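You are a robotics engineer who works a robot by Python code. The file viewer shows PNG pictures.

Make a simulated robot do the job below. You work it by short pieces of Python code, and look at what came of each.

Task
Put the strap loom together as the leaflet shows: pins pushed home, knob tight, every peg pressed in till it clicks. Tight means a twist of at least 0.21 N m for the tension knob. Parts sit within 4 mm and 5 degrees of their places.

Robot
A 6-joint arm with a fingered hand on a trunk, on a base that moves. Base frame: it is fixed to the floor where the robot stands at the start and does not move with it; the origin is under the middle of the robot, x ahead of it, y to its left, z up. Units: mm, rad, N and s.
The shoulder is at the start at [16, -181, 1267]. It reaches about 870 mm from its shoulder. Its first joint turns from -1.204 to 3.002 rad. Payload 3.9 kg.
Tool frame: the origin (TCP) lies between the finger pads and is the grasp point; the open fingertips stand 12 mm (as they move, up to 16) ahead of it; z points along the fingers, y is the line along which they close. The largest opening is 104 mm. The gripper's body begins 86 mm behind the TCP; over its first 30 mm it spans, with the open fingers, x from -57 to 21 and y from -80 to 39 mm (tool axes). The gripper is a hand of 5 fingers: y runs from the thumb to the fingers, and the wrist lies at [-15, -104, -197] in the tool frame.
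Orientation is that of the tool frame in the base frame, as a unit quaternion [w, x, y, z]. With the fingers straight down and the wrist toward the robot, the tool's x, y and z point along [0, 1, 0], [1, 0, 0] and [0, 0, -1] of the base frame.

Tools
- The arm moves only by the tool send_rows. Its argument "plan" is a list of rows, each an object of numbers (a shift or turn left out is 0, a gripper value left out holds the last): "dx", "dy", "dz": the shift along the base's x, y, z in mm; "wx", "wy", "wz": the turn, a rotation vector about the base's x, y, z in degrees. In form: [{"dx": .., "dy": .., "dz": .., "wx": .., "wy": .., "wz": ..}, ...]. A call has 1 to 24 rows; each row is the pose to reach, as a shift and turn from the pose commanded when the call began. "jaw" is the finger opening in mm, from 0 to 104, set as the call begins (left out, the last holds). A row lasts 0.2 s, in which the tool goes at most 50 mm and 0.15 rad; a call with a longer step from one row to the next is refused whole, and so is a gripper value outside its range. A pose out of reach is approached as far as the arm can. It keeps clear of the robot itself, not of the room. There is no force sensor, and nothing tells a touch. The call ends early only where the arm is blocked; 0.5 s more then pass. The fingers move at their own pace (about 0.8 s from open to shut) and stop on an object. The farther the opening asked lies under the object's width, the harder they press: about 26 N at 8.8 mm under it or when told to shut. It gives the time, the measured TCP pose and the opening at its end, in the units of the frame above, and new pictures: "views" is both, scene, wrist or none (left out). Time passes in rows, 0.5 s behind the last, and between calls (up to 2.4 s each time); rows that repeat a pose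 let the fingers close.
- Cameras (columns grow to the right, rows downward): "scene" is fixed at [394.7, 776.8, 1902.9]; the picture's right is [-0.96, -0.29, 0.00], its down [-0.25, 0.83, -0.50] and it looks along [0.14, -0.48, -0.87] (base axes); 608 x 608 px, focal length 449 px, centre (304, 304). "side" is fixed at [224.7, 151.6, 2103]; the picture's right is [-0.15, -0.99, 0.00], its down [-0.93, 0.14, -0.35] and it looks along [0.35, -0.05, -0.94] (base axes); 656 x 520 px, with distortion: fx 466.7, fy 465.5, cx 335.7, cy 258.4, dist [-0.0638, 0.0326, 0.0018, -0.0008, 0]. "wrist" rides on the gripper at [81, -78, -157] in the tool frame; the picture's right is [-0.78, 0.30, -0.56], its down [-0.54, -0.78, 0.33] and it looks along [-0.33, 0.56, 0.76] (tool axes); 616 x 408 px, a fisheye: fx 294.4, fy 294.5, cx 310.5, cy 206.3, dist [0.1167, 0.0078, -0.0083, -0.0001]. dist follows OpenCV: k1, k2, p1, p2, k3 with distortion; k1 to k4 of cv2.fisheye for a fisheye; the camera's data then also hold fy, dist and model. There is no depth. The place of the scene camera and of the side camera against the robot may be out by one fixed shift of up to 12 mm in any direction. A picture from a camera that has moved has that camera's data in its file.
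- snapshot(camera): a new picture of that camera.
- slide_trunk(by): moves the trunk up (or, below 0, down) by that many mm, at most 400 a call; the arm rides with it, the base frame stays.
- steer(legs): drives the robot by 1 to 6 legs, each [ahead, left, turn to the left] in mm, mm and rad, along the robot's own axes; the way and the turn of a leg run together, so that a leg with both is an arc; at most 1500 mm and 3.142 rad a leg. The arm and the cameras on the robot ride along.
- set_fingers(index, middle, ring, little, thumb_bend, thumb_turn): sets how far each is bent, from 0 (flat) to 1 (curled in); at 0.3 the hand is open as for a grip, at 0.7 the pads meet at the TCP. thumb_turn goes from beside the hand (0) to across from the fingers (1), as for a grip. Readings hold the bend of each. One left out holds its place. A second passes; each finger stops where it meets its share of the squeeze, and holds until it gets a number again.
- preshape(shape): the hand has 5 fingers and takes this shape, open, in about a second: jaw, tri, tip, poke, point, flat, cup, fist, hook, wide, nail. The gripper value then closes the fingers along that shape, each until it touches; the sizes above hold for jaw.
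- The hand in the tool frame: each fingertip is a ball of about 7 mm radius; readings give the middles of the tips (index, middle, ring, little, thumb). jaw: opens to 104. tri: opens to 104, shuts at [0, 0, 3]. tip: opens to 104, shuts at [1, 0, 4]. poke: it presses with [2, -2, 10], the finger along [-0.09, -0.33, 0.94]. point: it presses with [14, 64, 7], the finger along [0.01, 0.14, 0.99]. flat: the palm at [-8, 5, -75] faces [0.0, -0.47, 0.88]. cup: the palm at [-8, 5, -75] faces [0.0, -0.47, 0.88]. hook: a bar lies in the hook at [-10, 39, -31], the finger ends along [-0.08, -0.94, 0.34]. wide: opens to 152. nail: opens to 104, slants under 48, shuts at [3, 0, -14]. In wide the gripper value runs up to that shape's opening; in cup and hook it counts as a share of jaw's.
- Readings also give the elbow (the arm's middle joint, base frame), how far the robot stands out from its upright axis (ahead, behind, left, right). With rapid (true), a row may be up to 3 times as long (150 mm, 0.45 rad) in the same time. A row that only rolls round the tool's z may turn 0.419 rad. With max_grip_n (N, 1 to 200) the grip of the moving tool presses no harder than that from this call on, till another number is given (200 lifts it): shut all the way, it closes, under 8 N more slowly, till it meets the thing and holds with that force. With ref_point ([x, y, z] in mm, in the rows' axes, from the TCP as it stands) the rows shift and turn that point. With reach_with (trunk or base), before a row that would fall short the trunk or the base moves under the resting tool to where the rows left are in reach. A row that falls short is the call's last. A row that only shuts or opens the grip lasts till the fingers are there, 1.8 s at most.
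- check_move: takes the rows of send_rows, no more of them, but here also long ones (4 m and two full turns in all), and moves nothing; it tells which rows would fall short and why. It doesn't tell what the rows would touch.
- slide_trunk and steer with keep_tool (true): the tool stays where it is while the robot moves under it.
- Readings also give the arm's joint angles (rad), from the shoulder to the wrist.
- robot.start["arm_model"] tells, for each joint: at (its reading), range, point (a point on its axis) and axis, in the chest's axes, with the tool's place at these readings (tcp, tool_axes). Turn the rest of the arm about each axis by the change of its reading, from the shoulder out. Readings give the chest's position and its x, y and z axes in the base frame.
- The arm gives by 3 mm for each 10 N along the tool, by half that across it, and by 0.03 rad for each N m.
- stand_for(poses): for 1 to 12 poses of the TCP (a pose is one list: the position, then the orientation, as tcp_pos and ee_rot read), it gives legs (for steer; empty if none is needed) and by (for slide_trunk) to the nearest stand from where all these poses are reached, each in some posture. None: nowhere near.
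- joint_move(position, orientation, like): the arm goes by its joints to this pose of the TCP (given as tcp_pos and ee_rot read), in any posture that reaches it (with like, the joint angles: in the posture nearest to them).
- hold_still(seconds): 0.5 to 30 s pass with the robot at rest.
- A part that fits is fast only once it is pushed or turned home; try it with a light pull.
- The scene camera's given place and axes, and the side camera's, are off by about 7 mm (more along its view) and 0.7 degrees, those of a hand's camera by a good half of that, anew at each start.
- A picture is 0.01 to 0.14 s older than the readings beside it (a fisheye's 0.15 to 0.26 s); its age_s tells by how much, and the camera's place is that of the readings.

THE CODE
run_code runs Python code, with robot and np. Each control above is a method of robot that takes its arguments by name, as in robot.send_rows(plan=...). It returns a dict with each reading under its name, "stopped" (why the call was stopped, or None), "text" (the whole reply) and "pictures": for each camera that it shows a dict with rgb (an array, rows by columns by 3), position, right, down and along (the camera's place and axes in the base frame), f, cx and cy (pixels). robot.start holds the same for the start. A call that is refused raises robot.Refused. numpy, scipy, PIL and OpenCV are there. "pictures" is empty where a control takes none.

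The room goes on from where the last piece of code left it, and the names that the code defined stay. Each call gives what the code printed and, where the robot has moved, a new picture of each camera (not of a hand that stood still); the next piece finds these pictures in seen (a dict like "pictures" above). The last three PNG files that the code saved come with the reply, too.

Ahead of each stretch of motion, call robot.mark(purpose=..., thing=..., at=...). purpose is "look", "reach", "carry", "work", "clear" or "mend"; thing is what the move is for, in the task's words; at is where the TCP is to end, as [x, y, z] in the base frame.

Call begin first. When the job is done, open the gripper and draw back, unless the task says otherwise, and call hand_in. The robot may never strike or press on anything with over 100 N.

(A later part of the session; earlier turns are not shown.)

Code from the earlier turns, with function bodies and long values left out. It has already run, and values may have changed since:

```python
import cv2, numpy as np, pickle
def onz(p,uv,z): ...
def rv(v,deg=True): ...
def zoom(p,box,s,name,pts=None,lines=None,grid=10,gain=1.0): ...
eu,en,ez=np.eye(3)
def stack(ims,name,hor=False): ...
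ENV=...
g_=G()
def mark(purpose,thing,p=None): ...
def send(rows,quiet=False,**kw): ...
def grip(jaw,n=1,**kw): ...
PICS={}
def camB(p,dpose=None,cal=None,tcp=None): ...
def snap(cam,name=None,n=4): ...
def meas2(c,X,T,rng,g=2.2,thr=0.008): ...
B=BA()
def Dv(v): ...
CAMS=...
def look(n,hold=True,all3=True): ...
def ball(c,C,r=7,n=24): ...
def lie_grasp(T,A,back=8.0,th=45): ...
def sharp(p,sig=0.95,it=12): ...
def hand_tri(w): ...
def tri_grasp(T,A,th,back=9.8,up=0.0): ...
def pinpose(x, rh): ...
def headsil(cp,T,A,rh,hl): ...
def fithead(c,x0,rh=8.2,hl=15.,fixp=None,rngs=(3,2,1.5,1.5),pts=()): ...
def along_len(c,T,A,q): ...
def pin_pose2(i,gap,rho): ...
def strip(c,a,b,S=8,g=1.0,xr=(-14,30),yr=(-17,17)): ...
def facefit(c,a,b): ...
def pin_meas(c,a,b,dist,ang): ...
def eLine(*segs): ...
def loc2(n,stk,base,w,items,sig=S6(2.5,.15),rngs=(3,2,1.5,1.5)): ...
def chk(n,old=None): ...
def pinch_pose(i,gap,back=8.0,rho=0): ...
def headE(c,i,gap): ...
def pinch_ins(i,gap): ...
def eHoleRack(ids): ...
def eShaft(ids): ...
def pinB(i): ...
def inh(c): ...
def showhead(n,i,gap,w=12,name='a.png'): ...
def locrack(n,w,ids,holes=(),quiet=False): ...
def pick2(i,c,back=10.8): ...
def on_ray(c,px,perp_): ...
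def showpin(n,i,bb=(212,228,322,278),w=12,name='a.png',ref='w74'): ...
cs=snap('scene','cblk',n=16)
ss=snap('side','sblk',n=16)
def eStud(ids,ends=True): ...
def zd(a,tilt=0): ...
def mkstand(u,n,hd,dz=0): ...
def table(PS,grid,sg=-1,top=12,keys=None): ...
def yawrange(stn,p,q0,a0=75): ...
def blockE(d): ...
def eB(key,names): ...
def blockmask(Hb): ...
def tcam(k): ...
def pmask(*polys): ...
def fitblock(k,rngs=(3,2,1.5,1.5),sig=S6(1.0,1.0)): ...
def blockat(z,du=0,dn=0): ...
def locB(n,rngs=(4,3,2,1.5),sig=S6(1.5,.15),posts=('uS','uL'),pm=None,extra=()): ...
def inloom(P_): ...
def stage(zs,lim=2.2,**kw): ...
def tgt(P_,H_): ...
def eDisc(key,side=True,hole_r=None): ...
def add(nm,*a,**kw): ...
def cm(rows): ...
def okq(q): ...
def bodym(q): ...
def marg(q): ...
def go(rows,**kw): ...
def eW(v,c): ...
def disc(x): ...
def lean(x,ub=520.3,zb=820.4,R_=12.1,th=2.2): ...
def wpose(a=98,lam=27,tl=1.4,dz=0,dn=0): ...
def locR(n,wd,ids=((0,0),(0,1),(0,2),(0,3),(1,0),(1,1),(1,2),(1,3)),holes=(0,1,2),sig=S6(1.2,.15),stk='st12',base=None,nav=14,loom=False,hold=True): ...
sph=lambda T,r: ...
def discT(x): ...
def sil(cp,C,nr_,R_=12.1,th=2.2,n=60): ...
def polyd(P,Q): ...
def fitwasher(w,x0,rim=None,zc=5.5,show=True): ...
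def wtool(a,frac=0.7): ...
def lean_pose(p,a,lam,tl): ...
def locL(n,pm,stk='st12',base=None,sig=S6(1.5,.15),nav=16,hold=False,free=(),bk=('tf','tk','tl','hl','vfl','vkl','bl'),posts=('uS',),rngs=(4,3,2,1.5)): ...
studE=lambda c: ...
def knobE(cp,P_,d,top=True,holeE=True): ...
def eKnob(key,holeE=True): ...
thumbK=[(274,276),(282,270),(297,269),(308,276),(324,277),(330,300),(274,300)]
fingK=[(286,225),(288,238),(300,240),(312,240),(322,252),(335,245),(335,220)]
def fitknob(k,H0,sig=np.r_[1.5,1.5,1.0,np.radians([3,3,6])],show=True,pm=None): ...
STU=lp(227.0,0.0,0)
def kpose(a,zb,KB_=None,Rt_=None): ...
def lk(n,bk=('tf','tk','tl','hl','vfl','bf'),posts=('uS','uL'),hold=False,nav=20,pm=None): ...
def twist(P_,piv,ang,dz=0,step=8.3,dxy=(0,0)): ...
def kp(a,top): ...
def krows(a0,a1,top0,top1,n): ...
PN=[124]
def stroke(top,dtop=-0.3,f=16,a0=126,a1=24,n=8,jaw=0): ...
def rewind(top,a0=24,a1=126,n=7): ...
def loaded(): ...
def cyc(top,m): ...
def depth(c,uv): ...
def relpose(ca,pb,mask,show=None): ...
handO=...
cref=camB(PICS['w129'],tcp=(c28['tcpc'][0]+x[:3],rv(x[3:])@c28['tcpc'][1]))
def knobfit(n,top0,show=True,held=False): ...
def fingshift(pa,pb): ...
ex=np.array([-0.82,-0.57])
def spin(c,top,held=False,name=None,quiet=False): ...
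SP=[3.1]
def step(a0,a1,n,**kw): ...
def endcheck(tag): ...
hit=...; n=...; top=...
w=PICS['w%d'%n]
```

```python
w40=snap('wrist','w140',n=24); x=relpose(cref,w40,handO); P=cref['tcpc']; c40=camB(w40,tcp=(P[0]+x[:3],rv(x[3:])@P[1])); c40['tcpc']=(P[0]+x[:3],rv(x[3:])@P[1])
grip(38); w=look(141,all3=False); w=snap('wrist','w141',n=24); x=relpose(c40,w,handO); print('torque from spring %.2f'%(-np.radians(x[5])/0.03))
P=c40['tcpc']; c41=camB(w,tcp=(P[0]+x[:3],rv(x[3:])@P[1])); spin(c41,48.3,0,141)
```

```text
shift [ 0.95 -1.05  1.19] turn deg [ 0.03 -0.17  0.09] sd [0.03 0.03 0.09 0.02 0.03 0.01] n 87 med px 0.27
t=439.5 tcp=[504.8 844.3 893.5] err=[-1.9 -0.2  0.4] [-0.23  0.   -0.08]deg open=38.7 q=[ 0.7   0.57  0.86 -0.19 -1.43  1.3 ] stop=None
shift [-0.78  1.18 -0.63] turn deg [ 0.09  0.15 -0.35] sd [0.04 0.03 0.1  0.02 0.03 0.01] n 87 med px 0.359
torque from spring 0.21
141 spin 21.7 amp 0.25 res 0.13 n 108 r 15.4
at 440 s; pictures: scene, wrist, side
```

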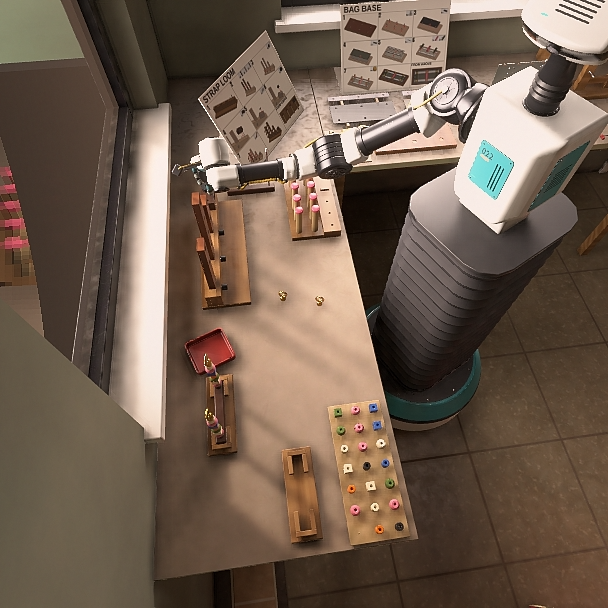

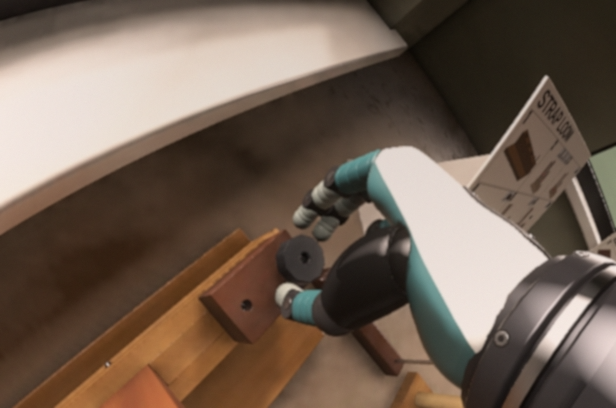

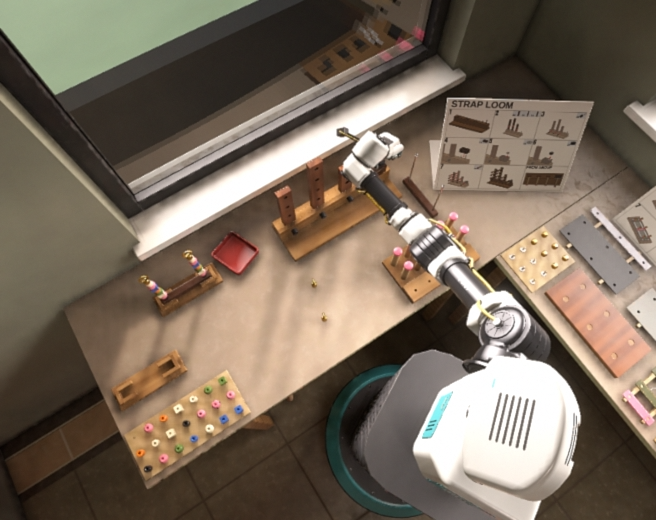

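```python
top=48.4; mark('work','tension knob',kp(100,top)[0]); send(krows(24,100,top,top,6),rapid=True)
c42,now,names=lk(142,hold=True); ks=knobfit(142,48.3,show=False); SP=[spin(c42,48.3,0,142)]
grip(0,max_grip_n=200); print(g_.r['fingertips'])
c43=step(100,68,143)
stack([zoom(sharp(PICS[k]),(268,218,338,298),8,None,gain=1.9) for k in('w142','w143')],'b.png',hor=True)
```

```text
t=441.8 tcp=[502.1 845.2 894.8] err=[-2.9  1.1  1.4] [-0.07  0.09 -0.08]deg open=38.7 q=[ 0.38  0.89  1.18  0.82 -1.02  0.  ] stop=None
w142L:81/0.11 w142s:36/0.24 w142z:32/0.20 w142l:17/0.32 w142x:16/0.17 w142B:42/0.34
w142 [501.6 844.6 894.1] -cmd [-3.39  0.45  0.64] [-0.02  0.07 -0.06] sd [0.08 0.11 0.16]
knob top 48.95 spin 20.0 [0.71 0.68 0.65 0.6  0.6  0.53 0.34 0.38 0.46 0.56 0.61 0.63]
142 spin 21.3 amp 0.27 res 0.10 n 100 r 15.4
t=443.5 tcp=[502.4 843.7 893.1] err=[-2.6 -0.4 -0.3] [-0.07  0.09 -0.08]deg open=25.3 q=[ 0.37  0.9   1.18  0.82 -1.02  0.  ] stop=None
[[8.9, 16.7, 4.2], [-9.2, 18.5, 4.2], [-25.7, -7.6, -57.8], [-37.9, -7.5, -63.8], [0.7, -19.4, 3.5]]
t=444.8 tcp=[504.8 843.9 893.6] err=[-0.9 -0.6  0.3] [ 0.09 -0.21  0.45]deg open=20.6 q=[ 0.39  0.77  1.22  0.31 -1.16  0.67] stop=None
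   yaw lag 0.45 shear -7.0 [[9.7, 15.6, 3.5], [-9.2, 16.7, 2.7], [-6.8, -19.2, 0.9]]
w143L:58/0.11 w143s:33/0.34 w143z:32/0.26 w143B:34/0.40
w143 [502.8 844.1 893.5] -cmd [-2.9  -0.47  0.28] [ 0.1  -0.13  0.41] sd [0.05 0.12 0.22]
143 spin 19.9 amp 0.29 res 0.06 n 48 r 15.2
   hand -32 knob -1.4 (mod 36)
at 445 s; pictures: scene, wrist, side, b.png
```

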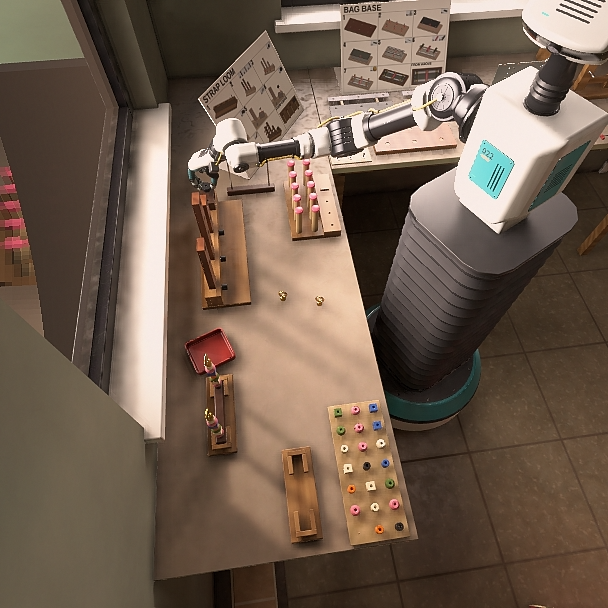

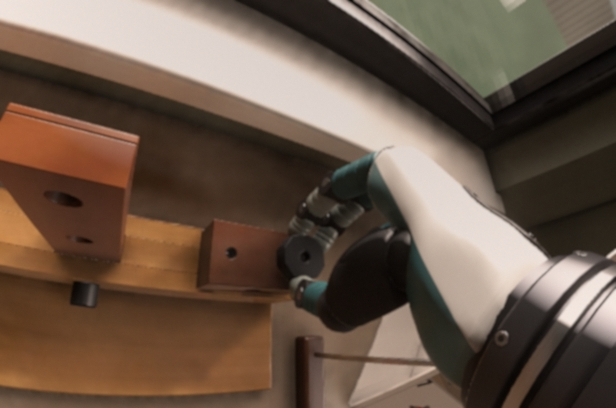

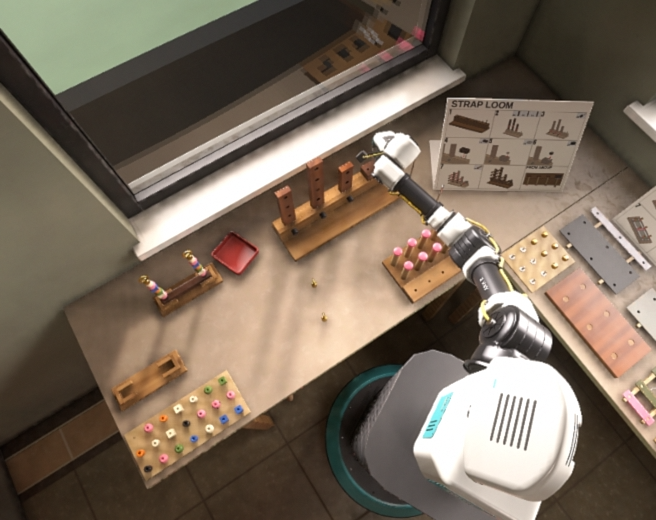

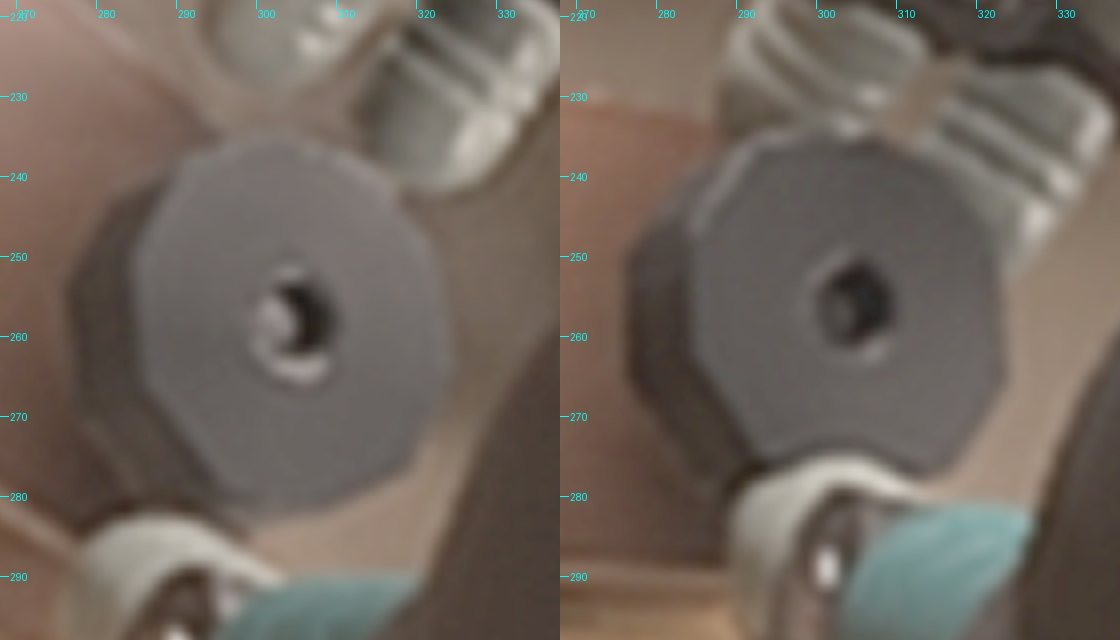

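```python
w43=PICS['w143']; c44=step(68,56,144)
stack([zoom(sharp(PICS[k]),(268,218,338,298),8,None,gain=1.9) for k in('w143','w144')],'b.png',hor=True)
```

```text
t=446.2 tcp=[511.7 839.2 892.4] err=[ 5.7 -5.4 -0.8] [-0.35 -0.46  0.28]deg open=19.6 q=[ 0.44  0.72  1.17  0.16 -1.25  0.86] stop=None
   yaw lag 0.28 shear -0.6 [[9.0, 17.4, 3.6], [-9.4, 9.5, 1.3], [-0.8, -17.9, 1.7]]
w144L:45/0.16 w144s:25/0.72 w144z:32/0.22 w144B:34/0.45
w144 [510.1 839.8 893.2] -cmd [ 4.11 -4.74  0.03] [-0.52 -0.62  0.12] sd [0.06 0.12 0.23]
144 spin 17.4 amp 0.34 res 0.14 n 69 r 15.0
   hand -12 knob -2.5 (mod 36)
at 447 s; pictures: scene, wrist, side, b.png
```

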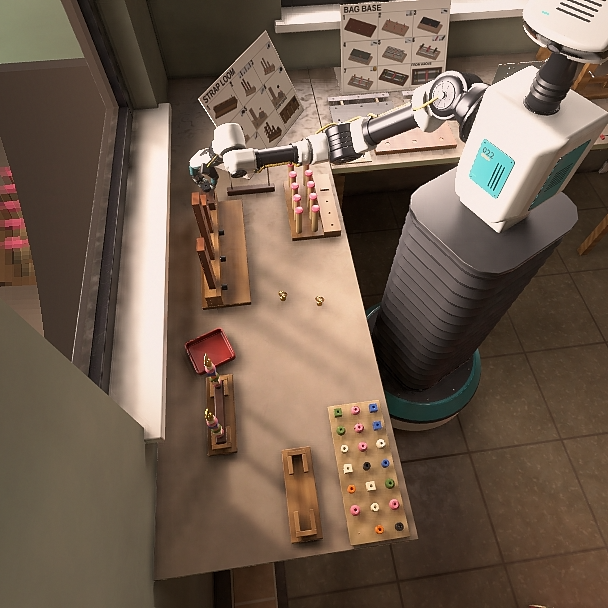

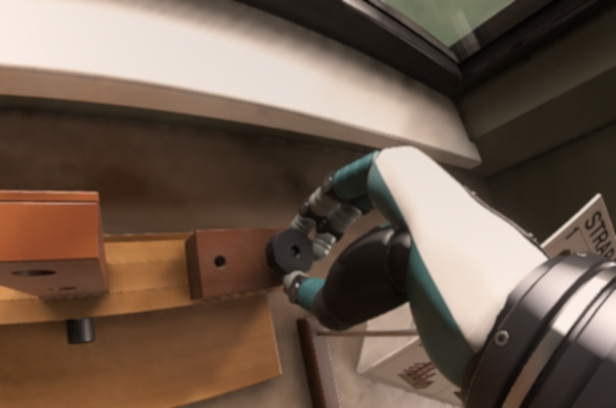

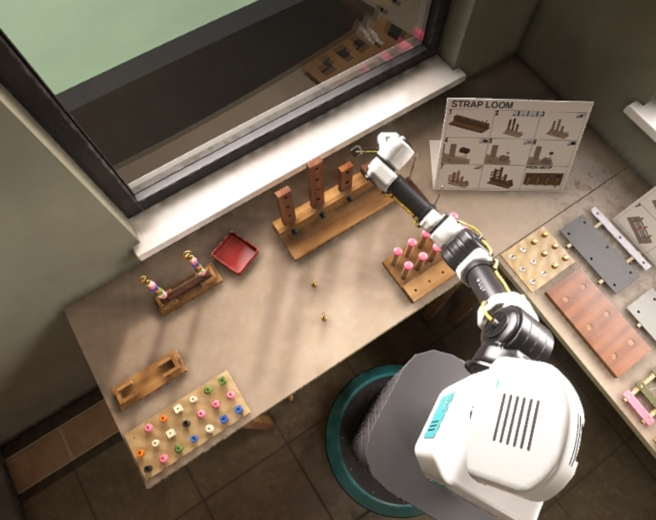

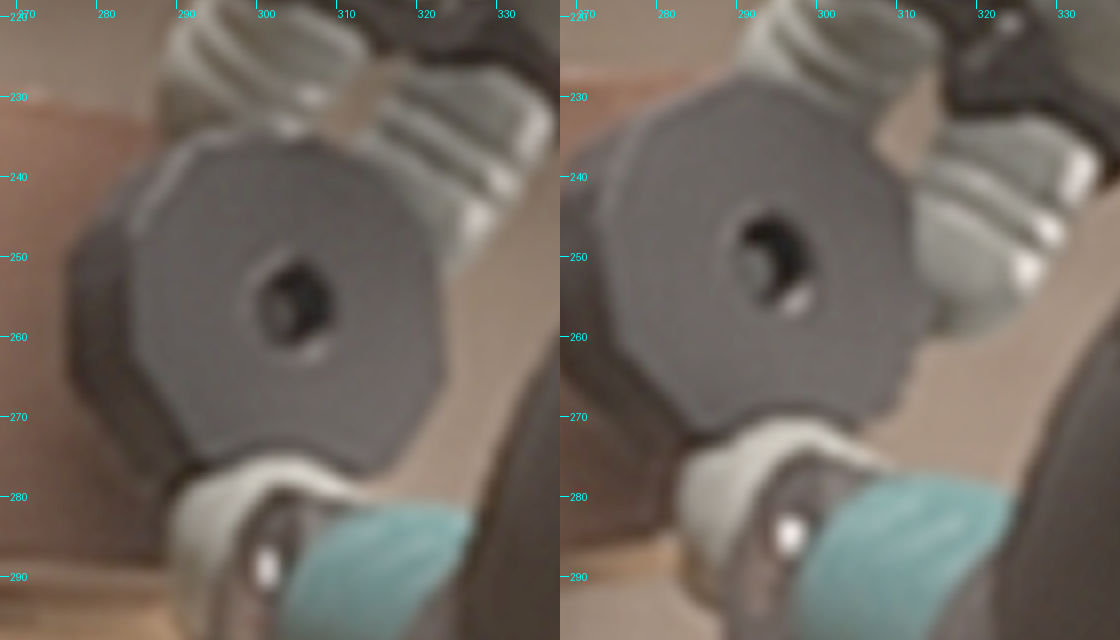

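```python
grip(42)
c45,now,names=lk(145,hold=True,bk=('tf','tk','tl','hl'),posts=('uS',)); s=spin(c45,48.8,0,145)
# has the loom moved? compare the fixed cameras with the pictures from before the knob
for a,b,bbx in((cs,snap('scene',None,8),(185,180,260,315)),(ss,snap('side',None,8),(265,175,345,265))):
    ga,gb=[cv2.cvtColor(p['rgb'],cv2.COLOR_RGB2GRAY) for p in(a,b)]
    f=np.array([[[250,303]],[[205,306]],[[222,288]],[[222,259]]] if bbx[0]==185 else [[[296,258]],[[272,222]],[[294,231]],[[322,215]]],np.float32)
    print((cv2.calcOpticalFlowPyrLK(ga,gb,f,None,winSize=(13,13),maxLevel=1,criteria=(3,50,0.001))[0]-f)[:,0].round(2).tolist())
stack([zoom(sharp(PICS[k]),(262,218,338,298),8,None,gain=1.9) for k in('w144','w145')],'b.png',hor=True)
```

```text
t=448.1 tcp=[504.5 844.9 892.3] err=[-1.5  0.3 -0.9] [-0.22 -0.06  0.12]deg open=43.0 q=[ 0.46  0.71  1.16  0.15 -1.24  0.86] stop=None
w145L:40/0.08 w145s:32/0.31 w145z:28/0.62 w145B:36/0.28
w145 [502.8 844.8 893.5] -cmd [-3.22  0.26  0.31] [-0.19 -0.06  0.11] sd [0.07 0.11 0.27]
145 spin 19.4 amp 0.30 res 0.14 n 102 r 15.4
[[0.09000000357627869, 0.009999999776482582], [0.019999999552965164, -0.009999999776482582], [0.11999999731779099, -0.23999999463558197], [0.5799999833106995, -0.4399999976158142]]
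[[-0.019999999552965164, 0.05000000074505806], [0.3499999940395355, 0.27000001072883606], [-0.25999999046325684, 0.6700000166893005], [0.10000000149011612, 0.5299999713897705]]
at 449 s; pictures: scene, wrist, side, b.png
```

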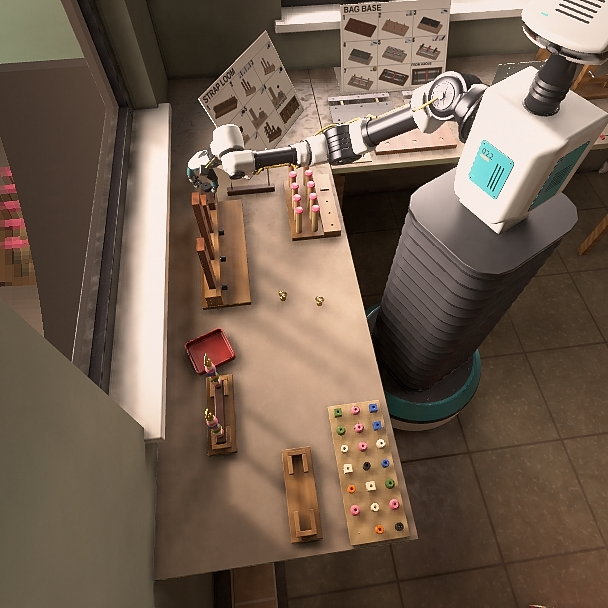

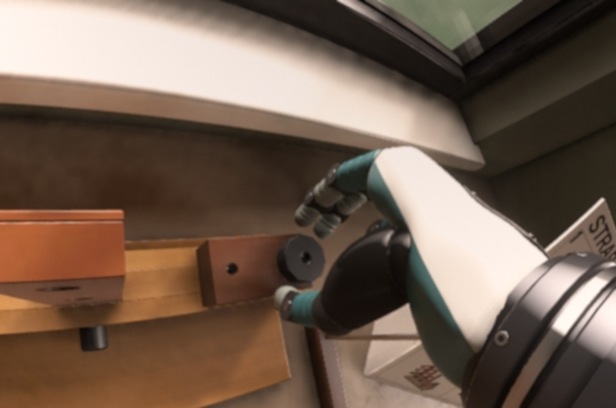

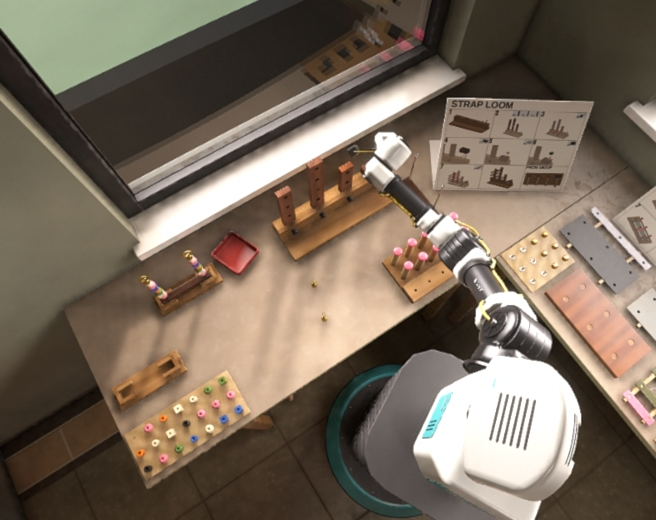

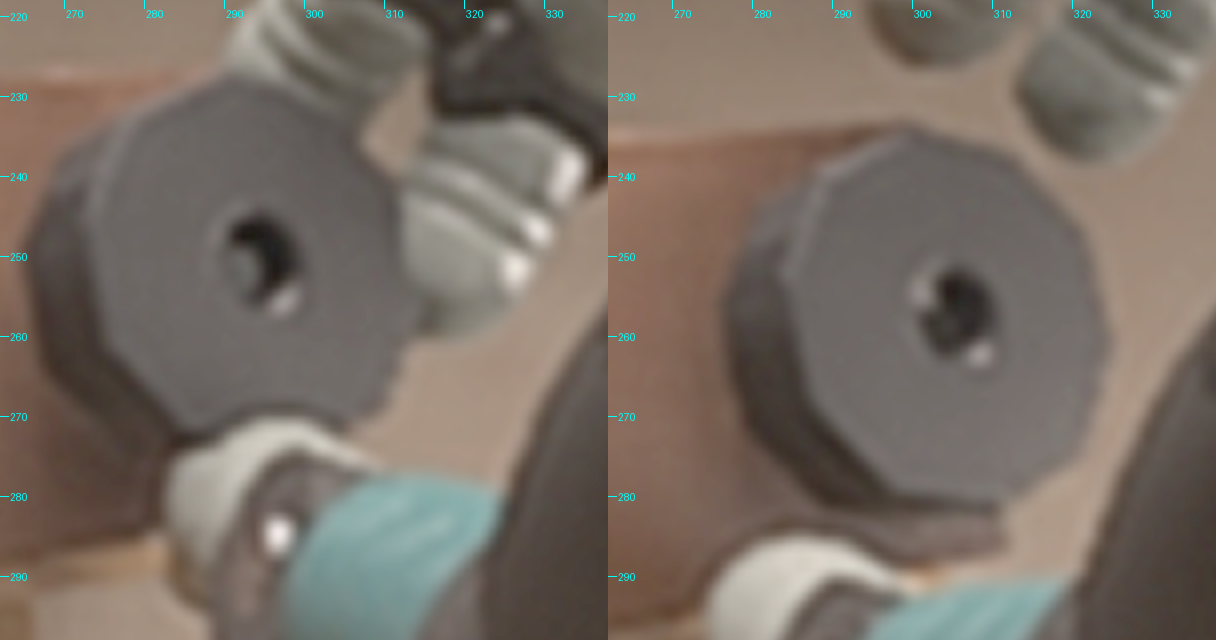

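```python
GC=np.array([-2.8,-1.0,0]); top=48.6
mark('work','tension knob',kp(92,top)[0]); send([kp(a,top) for a in(64,72,80,87,92)],jaw=38)
grip(0); print(g_.r['fingertips']); SP=[19.4]
c46=step(92,64,146); w=snap('wrist','w146b',n=24)
zoom(sharp(w),(262,218,338,298),8,'b.png',gain=1.9)
```

```text
t=450.0 tcp=[501.5 844.  893.7] err=[-1.6 -0.2  0.1] [ 0.    0.   -0.08]deg open=37.4 q=[ 0.35  0.87  1.22  0.68 -1.03  0.21] stop=None
t=451.2 tcp=[501.7 843.8 893.5] err=[-1.5 -0.3 -0.1] [-0.03  0.25 -0.14]deg open=23.0 q=[ 0.35  0.87  1.22  0.68 -1.03  0.21] stop=None
[[9.3, 16.3, 3.3], [-7.8, 19.3, 3.7], [-25.4, -7.2, -58.0], [-36.0, -8.4, -63.0], [0.3, -20.2, 2.6]]
t=452.5 tcp=[501.  845.9 893. ] err=[-3.   0.5 -0.4] [-0.07 -0.15  0.32]deg open=18.5 q=[ 0.42  0.74  1.2   0.25 -1.19  0.74] stop=None
   yaw lag 0.32 shear -5.1 [[8.9, 13.9, 2.6], [-9.5, 18.7, 4.4], [-5.4, -19.4, 3.4]]
w146L:45/0.08 w146s:36/0.26 w146z:32/0.39 w146B:33/0.22
w146 [497.7 846.3 893.5] -cmd [-6.28  0.91  0.07] [-0.02 -0.09  0.28] sd [0.05 0.11 0.22]
146 spin 19.3 amp 0.38 res 0.09 n 33 r 15.1
   hand -28 knob -0.1 (mod 36)
at 453 s; pictures: scene, wrist, side, b.png
```

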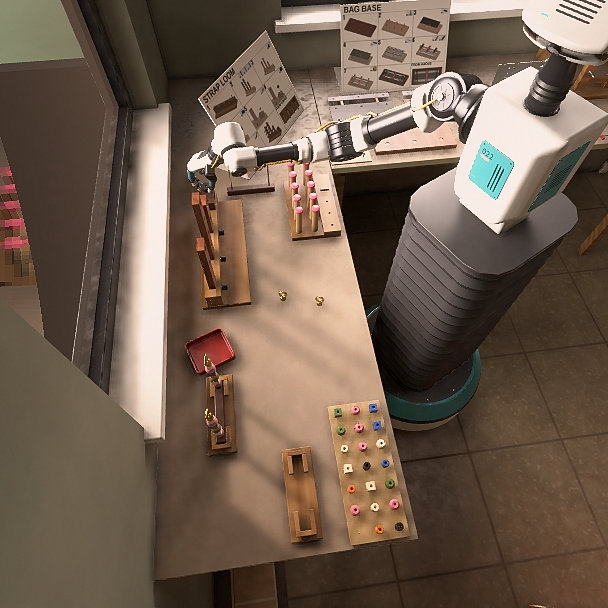

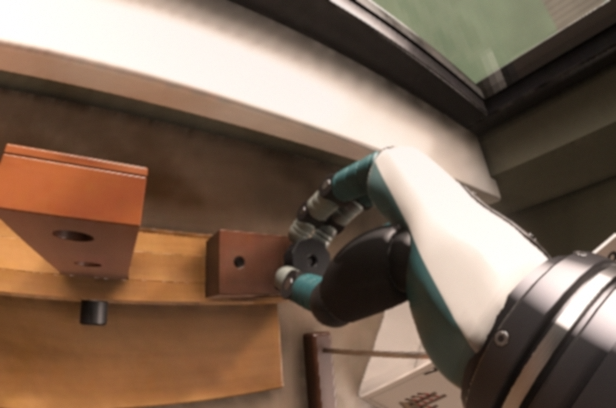

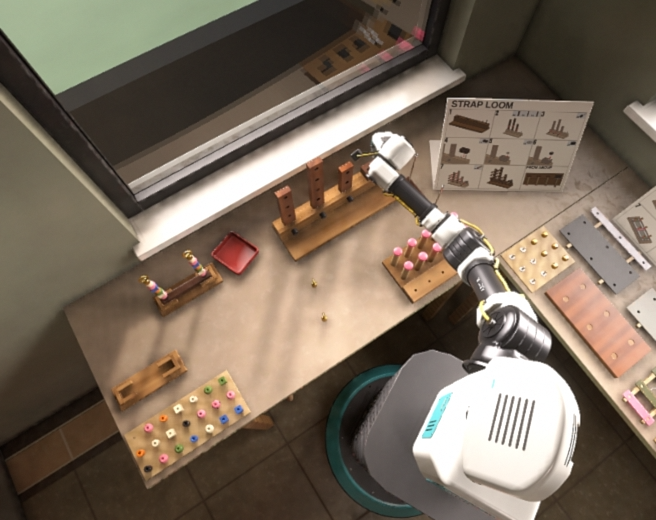

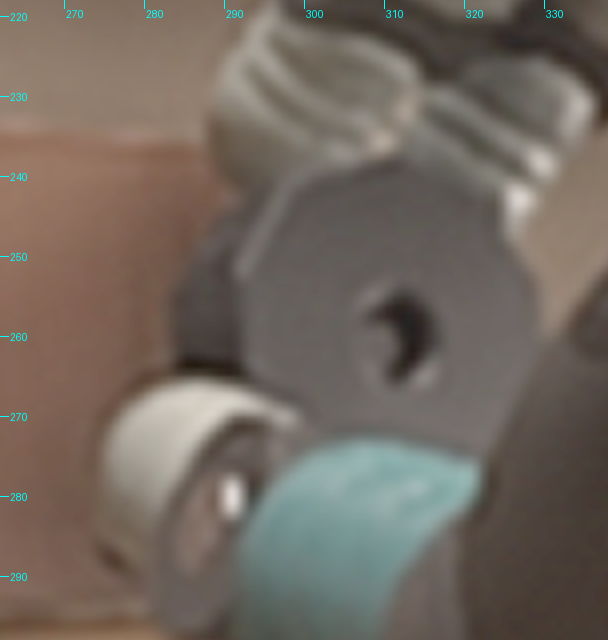

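```python
c47=step(64,49,147); print(g_.r['fingertips']); w47=snap('wrist','w147b',n=24); c47=dict(c47); c47['rgb']=w47['rgb']
mark('clear','tension knob',g_.cmd[0]+ez*45); grip(44); w=look(148,all3=False); w=snap('wrist','w148',n=24); x=relpose(c47,w,handO); print('torque from spring %.2f'%(-np.radians(x[5])/0.03))
P=c47['tcpc']; c48=camB(w,tcp=(P[0]+x[:3],rv(x[3:])@P[1])); spin(c48,48.8,0,148)
stack([zoom(sharp(PICS[k]),(262,218,338,298),8,None,gain=1.9) for k in('w147b','w148')],'b.png',hor=True)
```

```text
t=454.1 tcp=[498.2 851.2 890.8] err=[-6.4  5.3 -2.6] [0.51 0.35 0.67]deg open=17.7 q=[ 0.5   0.67  1.12  0.07 -1.28  0.96] stop=None
   yaw lag 0.67 shear 8.9 [[8.2, 10.8, 1.2], [-9.1, 17.4, 4.4], [8.5, -9.6, 0.7]]
w147L:27/0.10 w147s:11/0.21 w147z:3/1.28 w147B:26/0.24
w147 [498.6 852.6 893.4] -cmd [-6.01  6.74  0.07] [0.44 0.1  0.11] sd [0.15 0.14 0.35]
147 spin 17.8 amp 0.46 res 0.23 n 33 r 14.6
   hand -15 knob -1.4 (mod 36)
[[7.5, 6.7, 2.1], [-8.3, 15.1, 3.3], [-25.0, -3.8, -66.0], [-37.1, -5.6, -69.4], [10.6, 4.5, -4.4]]
t=455.9 tcp=[503.3 846.2 893.1] err=[-1.4  0.3 -0.3] [ 0.02 -0.11 -0.06]deg open=45.4 q=[ 0.51  0.66  1.11  0.05 -1.29  0.96] stop=None
shift [ 1.69 -5.75  0.61] turn deg [-0.92 -0.26 -0.56] sd [0.08 0.05 0.15 0.02 0.04 0.02] n 60 med px 0.848
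torque from spring 0.33
148 spin 19.5 amp 0.20 res 0.17 n 94 r 15.3
at 456 s; pictures: scene, wrist, side, b.png
```

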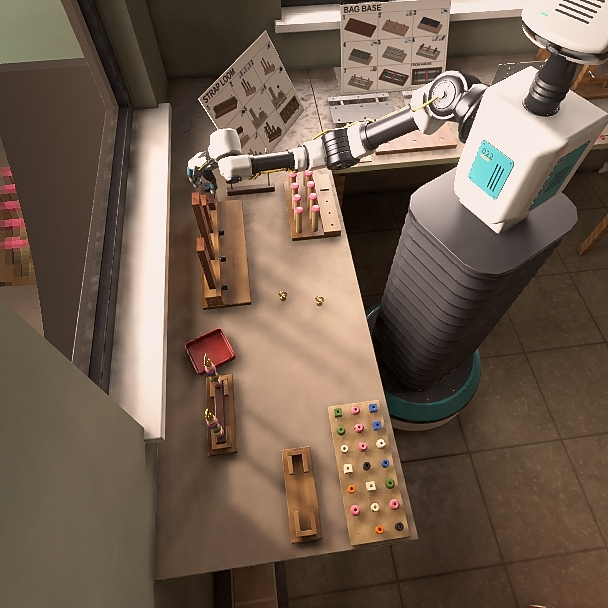

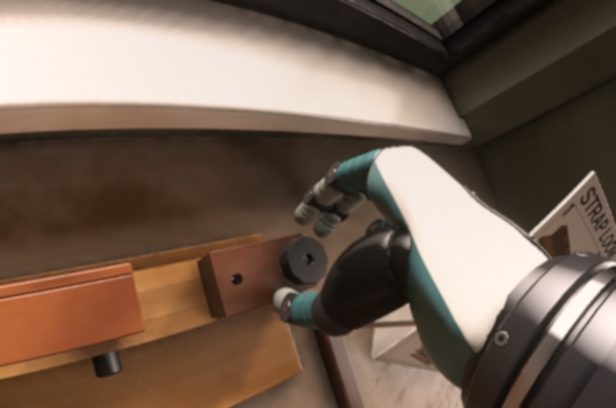

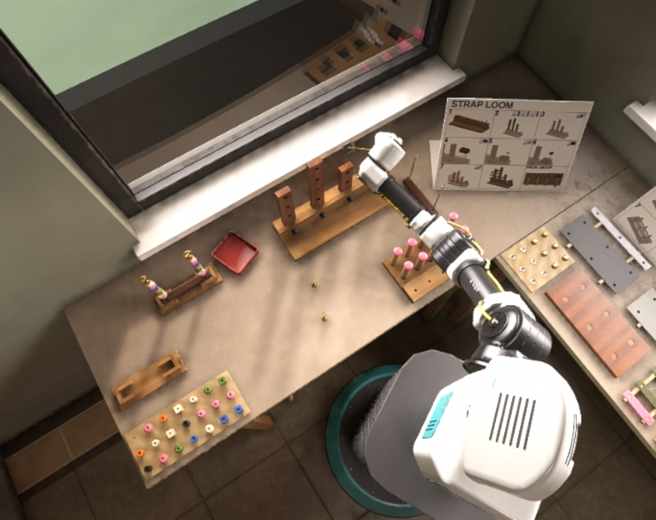

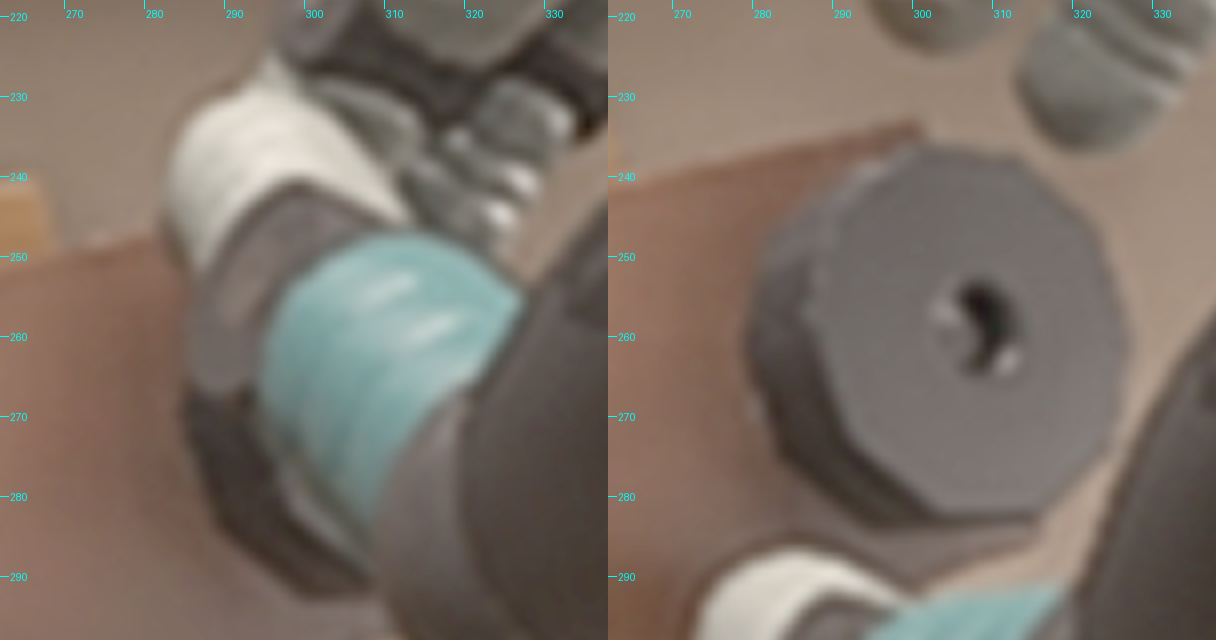

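```python
import os,inspect
from PIL import Image
def up(im,box,s):
    x0,y0,x1,y1=box; return cv2.resize(im[y0:y1,x0:x1],None,fx=s,fy=s,interpolation=cv2.INTER_CUBIC)
Image.fromarray(up(PICS['w148']['rgb'],(0,0,616,408),2)).save('a.png')
Image.fromarray(np.vstack([np.hstack([PICS['w%d'%i]['rgb'] for i in r]) for r in((100,102),(104,107),(114,117))])).save('b.png')
s=snap('side','s149',n=6); c=snap('scene','c149',n=6)
Image.fromarray(np.hstack([up(s['rgb'],(0,0,656,520),1.4)[:728],cv2.resize(c['rgb'],(728,728))])).save('c.png')
print(B.v['head'],B.v['rack'],B.v['bd'],B.v['uM'],B.v['uL'],B.v['uS'],B.v['BK'],Dv(B.v))
print({k:v for k,v in ENV.items() if k.startswith(('up','hd','bl','kn','wa','wb','st','pe','pg','ra','be','pl'))})
```

```text
[11.73  3.64] [373.95 523.2  894.27   0.49] [34.59 19.36 33.   21.82  3.51 16.11  6.23  0.83] [175.49 840.73 797.92   0.    -0.     0.01] [275.   841.36 798.06  -0.     0.     0.01] [375.23 842.43 798.01  -0.     0.     0.01] [480.1  843.22 846.95   0.    -0.     0.01] {'bu0': np.float64(-144.33754302716306), 'bu1': np.float64(254.19613794621318), 'bn': np.float64(22.06116370647571), 'mw': np.float64(20.455179689355997), 'mt': np.float64(9.283671160841195), 'pn': np.float64(-98.76072999796341), 'pz': np.float64(-49.99339440781616), 'tz': np.float64(-66.58782789142393), 'hz': np.float64(-23.698242016423613), 'hr': 3.2, 'pw': np.float64(19.931068894252125), 'pt': np.float64(17.905937161572968), 'pr': np.float64(6.292093532096018), 'pr2': np.float64(3.374549695434872), 'ptop': np.float64(19.789837802093984), 'ppin': np.float64(68.8781238806312), 'pbot': np.float64(24.97699501619123), 's1': 183.5, 's2': 228.0}
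{'bench2': (array([ 952. , -241.5,  779.5]), array([350. , 662.5,  37.5]), np.float64(0.0)), 'wall': (array([-100. , 1194.5, 1250. ]), array([1400. ,  205.5, 1250. ]), np.float64(0.0)), 'plate': (array([330.51, 808.95, 788.95]), array([199.3,  66. ,   8.2]), np.float64(0.009801216237648241)), 'beam': (array([330.19, 841.95, 821.95]), array([199.3,  22.1,  25. ]), np.float64(0.009801216237648241)), 'stud1': ('z', array([458.28, 843.3 , 858.8 ]), 3, 11.800000000000011), 'stud2': ('z', array([502.48, 843.79, 869.35]), 3, 22.350000000000023), 'rack': (array([474.41, 470.05, 796.  ]), array([127.,  27.,  15.]), np.float64(0.008726646259971648)), 'rackb': (array([473.74, 548.05, 787.  ]), array([127.,  51.,   8.]), np.float64(0.008726646259971648)), 'wbase': (array([575., 712., 790.]), array([13., 80.,  9.]), np.float64(0.0)), 'bead1': ('z', array([-119.,  839.,  894.]), 18, 113.0), 'bead2': ('z', array([-245.,  838.,  894.]), 18, 113.0), 'beads': (array([-357. ,  502.5,  797.5]), array([161. ,  68.5,  16.5]), np.float64(0.0)), 'peg00': ('z', array([373.95, 523.2 , 841.5 ]), 8.5, 48.5), 'pgh00': ('z', array([373.95, 523.2 , 894.5 ]), 12, 6.5), 'peg10': ('z', array([373.53, 573.2 , 841.5 ]), 8.5, 48.5), 'pgh10': ('z', array([373.53, 573.2 , 894.5 ]), 12, 6.5), 'peg01': ('z', array([423.95, 523.63, 841.5 ]), 8.5, 48.5), 'pgh01': ('z', array([423.95, 523.63, 894.5 ]), 12, 6.5), 'peg11': ('z', array([423.52, 573.62, 841.5 ]), 8.5, 48.5), 'pgh11': ('z', array([423.52, 573.62, 894.5 ]), 12, 6.5), 'peg02': ('z', array([473.95, 524.05, 841.5 ]), 8.5, 48.5), 'pgh02': ('z', array([473.95, 524.05, 894.5 ]), 12, 6.5), 'peg12': ('z', array([473.52, 574.05, 841.5 ]), 8.5, 48.5), 'pgh12': ('z', array([473.52, 574.05, 894.5 ]), 12, 6.5), 'peg03': ('z', array([523.95, 524.47, 841.5 ]), 8.5, 48.5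), 'pgh03': ('z', array([523.95, 524.47, 894.5 ]), 12, 6.5), 'peg13': ('z', array([523.52, 574.47, 841.5 ]), 8.5, 48.5), 'pgh13': ('z', array([523.52, 574.47, 894.5 ]), 12, 6.5), 'peg04': ('z', array([573.94, 524.9 , 841.5 ]), 8.5, 48.5), 'pgh04': ('z', array([573.94, 524.9 , 894.5 ]), 12, 6.5), 'peg14': ('z', array([573.52, 574.9 , 841.5 ]), 8.5, 48.5), 'pgh14': ('z', array([573.52, 574.9 , 894.5 ]), 12, 6.5), 'upM': (array([174.5 , 840.6 , 909.69]), array([ 20. ,   9. , 111.5]), np.float64(0.008972584921774666)), 'upL': (array([274.5 , 841.49, 937.69]), array([ 20. ,   9. , 139.5]), np.float64(0.008972584921774666)), 'wallL': (array([-1425.,   200.,  1250.]), array([ 175., 1200., 1250.]), np.float64(0.0)), 'upS': (array([375.19, 842.39, 881.45]), array([20. ,  9. , 84.5]), np.float64(0.009801216237648241)), 'hd0': ('n', array([175.41, 810.87, 823.25]), 8.5, np.float64(7.5)), 'hd1': ('n', array([275.41, 811.85, 823.25]), 8.5, np.float64(7.5)), 'hd2': ('n', array([375.4 , 812.33, 823.25]), 8.5, np.float64(8.0)), 'block': (array([480.43, 843.52, 863.35]), array([34.6, 19.4, 16.4]), np.float64(0.009801216237648241)), 'wbar': (array([523.25, 468.15, 816.2 ]), array([ 2.75, 14.15,  4.2 ]), np.float64(0.0)), 'washer': ('z', array([502.48, 843.79, 881.15]), 12, 1.1499999999999773)}
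at 456 s; pictures: a.png, b.png, c.png
```

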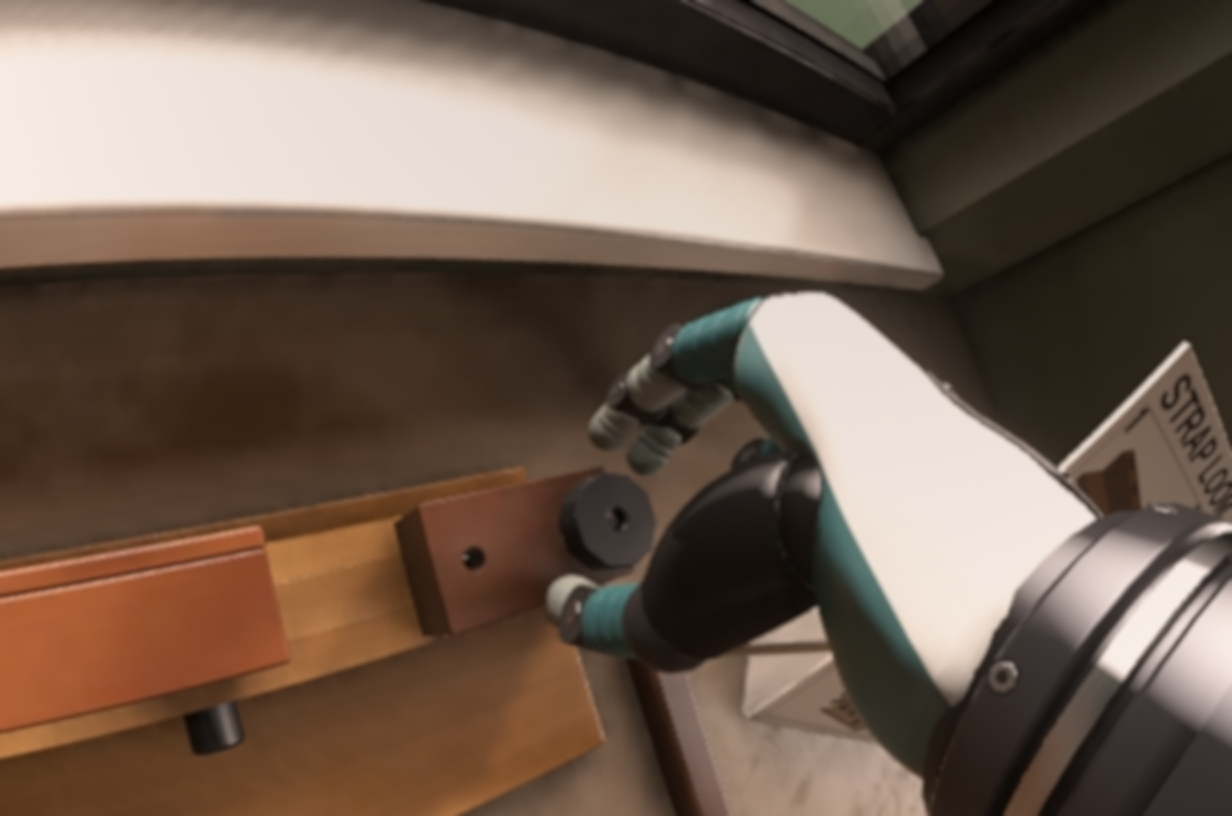

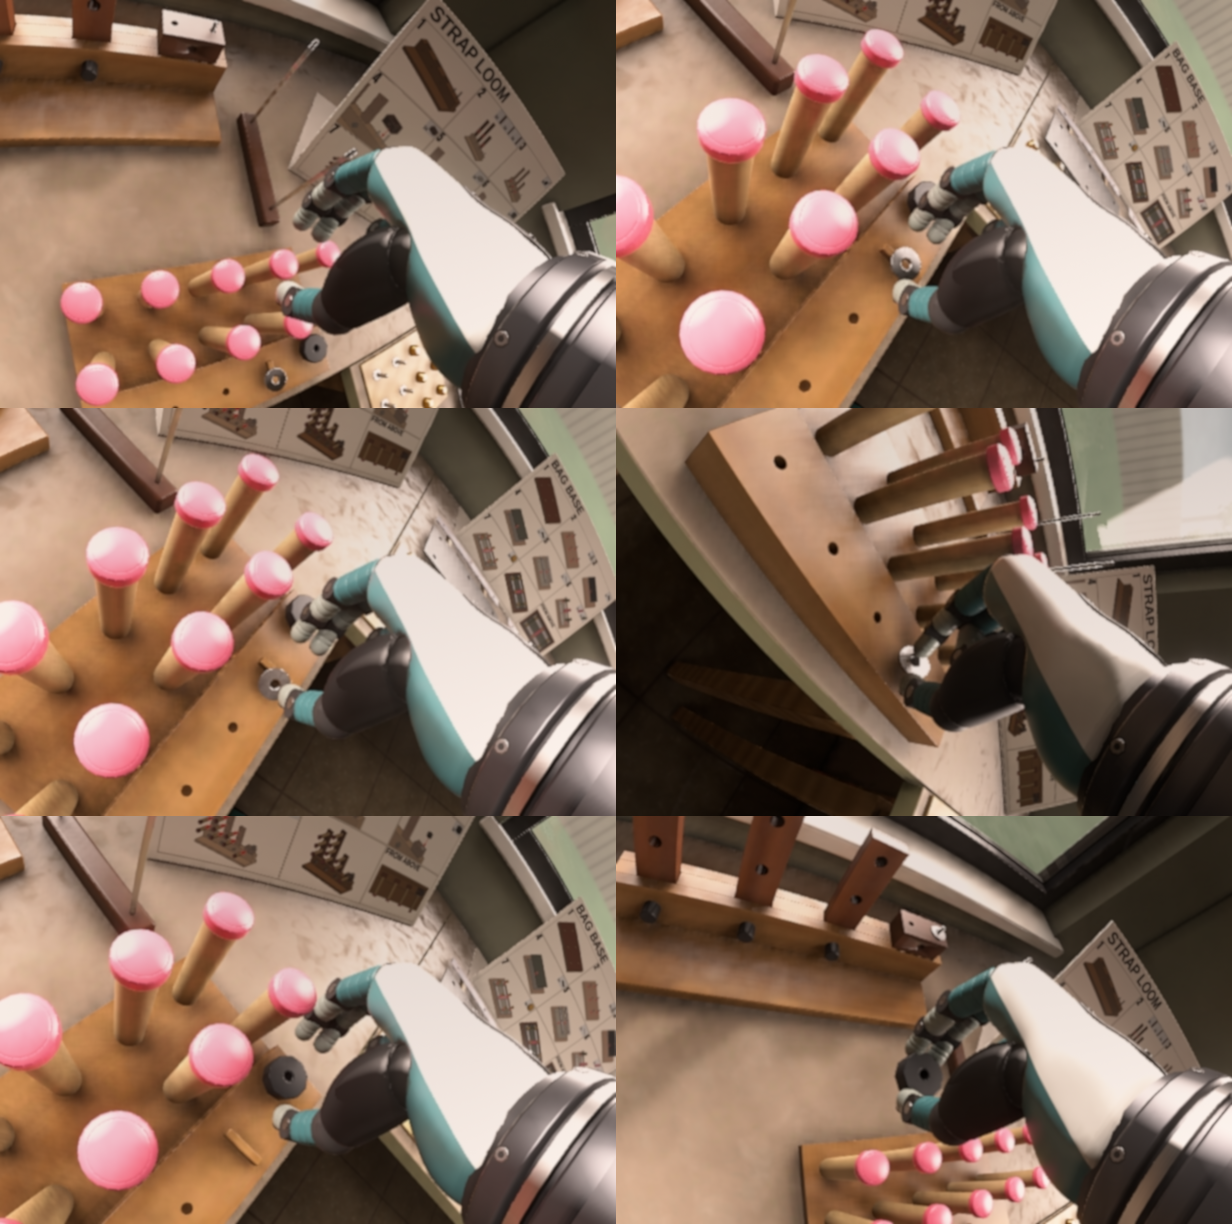

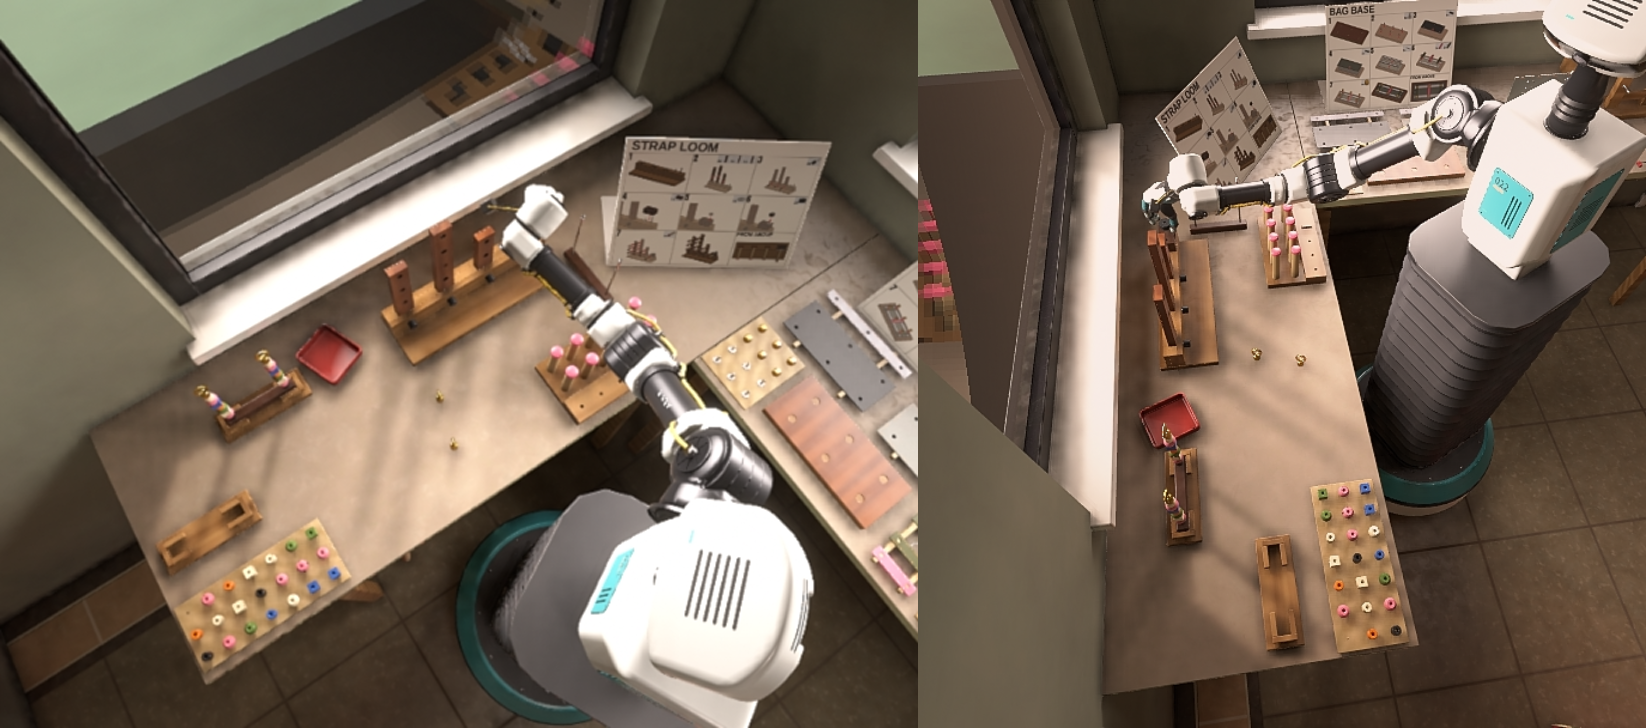

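```python
a=up(sharp(PICS['w114']),(140,0,450,110),4); b=up(sharp(PICS['w100']),(280,0,590,230),4)
Image.fromarray(np.vstack([a,b])).save('a.png')
Image.fromarray(up(sharp(PICS['w107']),(170,0,450,200),5)).save('b.png')
Image.fromarray(up(sharp(PICS['w117']),(0,0,350,170),4)).save('c.png')
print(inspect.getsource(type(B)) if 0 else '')
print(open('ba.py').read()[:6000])
```

```text
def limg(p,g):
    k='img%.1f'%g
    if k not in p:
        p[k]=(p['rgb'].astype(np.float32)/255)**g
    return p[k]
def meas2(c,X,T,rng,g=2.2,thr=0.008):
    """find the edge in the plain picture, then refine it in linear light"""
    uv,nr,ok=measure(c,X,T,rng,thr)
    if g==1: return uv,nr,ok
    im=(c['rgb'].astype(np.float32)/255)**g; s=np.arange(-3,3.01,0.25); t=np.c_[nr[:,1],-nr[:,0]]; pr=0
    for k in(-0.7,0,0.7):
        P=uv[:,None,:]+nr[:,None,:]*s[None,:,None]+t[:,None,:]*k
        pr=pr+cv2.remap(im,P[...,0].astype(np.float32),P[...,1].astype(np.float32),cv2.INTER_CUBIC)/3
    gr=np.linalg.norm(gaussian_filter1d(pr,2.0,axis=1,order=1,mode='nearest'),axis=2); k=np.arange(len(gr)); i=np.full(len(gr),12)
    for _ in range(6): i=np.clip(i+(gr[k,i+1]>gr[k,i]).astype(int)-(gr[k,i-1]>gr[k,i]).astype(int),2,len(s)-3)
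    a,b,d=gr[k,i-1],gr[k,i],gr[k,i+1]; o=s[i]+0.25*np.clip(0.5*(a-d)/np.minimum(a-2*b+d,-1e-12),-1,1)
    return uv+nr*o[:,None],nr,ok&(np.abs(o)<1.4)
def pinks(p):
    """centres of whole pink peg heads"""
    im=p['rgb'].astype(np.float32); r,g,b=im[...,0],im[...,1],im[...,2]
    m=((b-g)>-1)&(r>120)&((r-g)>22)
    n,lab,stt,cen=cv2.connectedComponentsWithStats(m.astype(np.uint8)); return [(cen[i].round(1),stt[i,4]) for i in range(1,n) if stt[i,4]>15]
at 456 s; pictures: a.png, b.png, c.png
```

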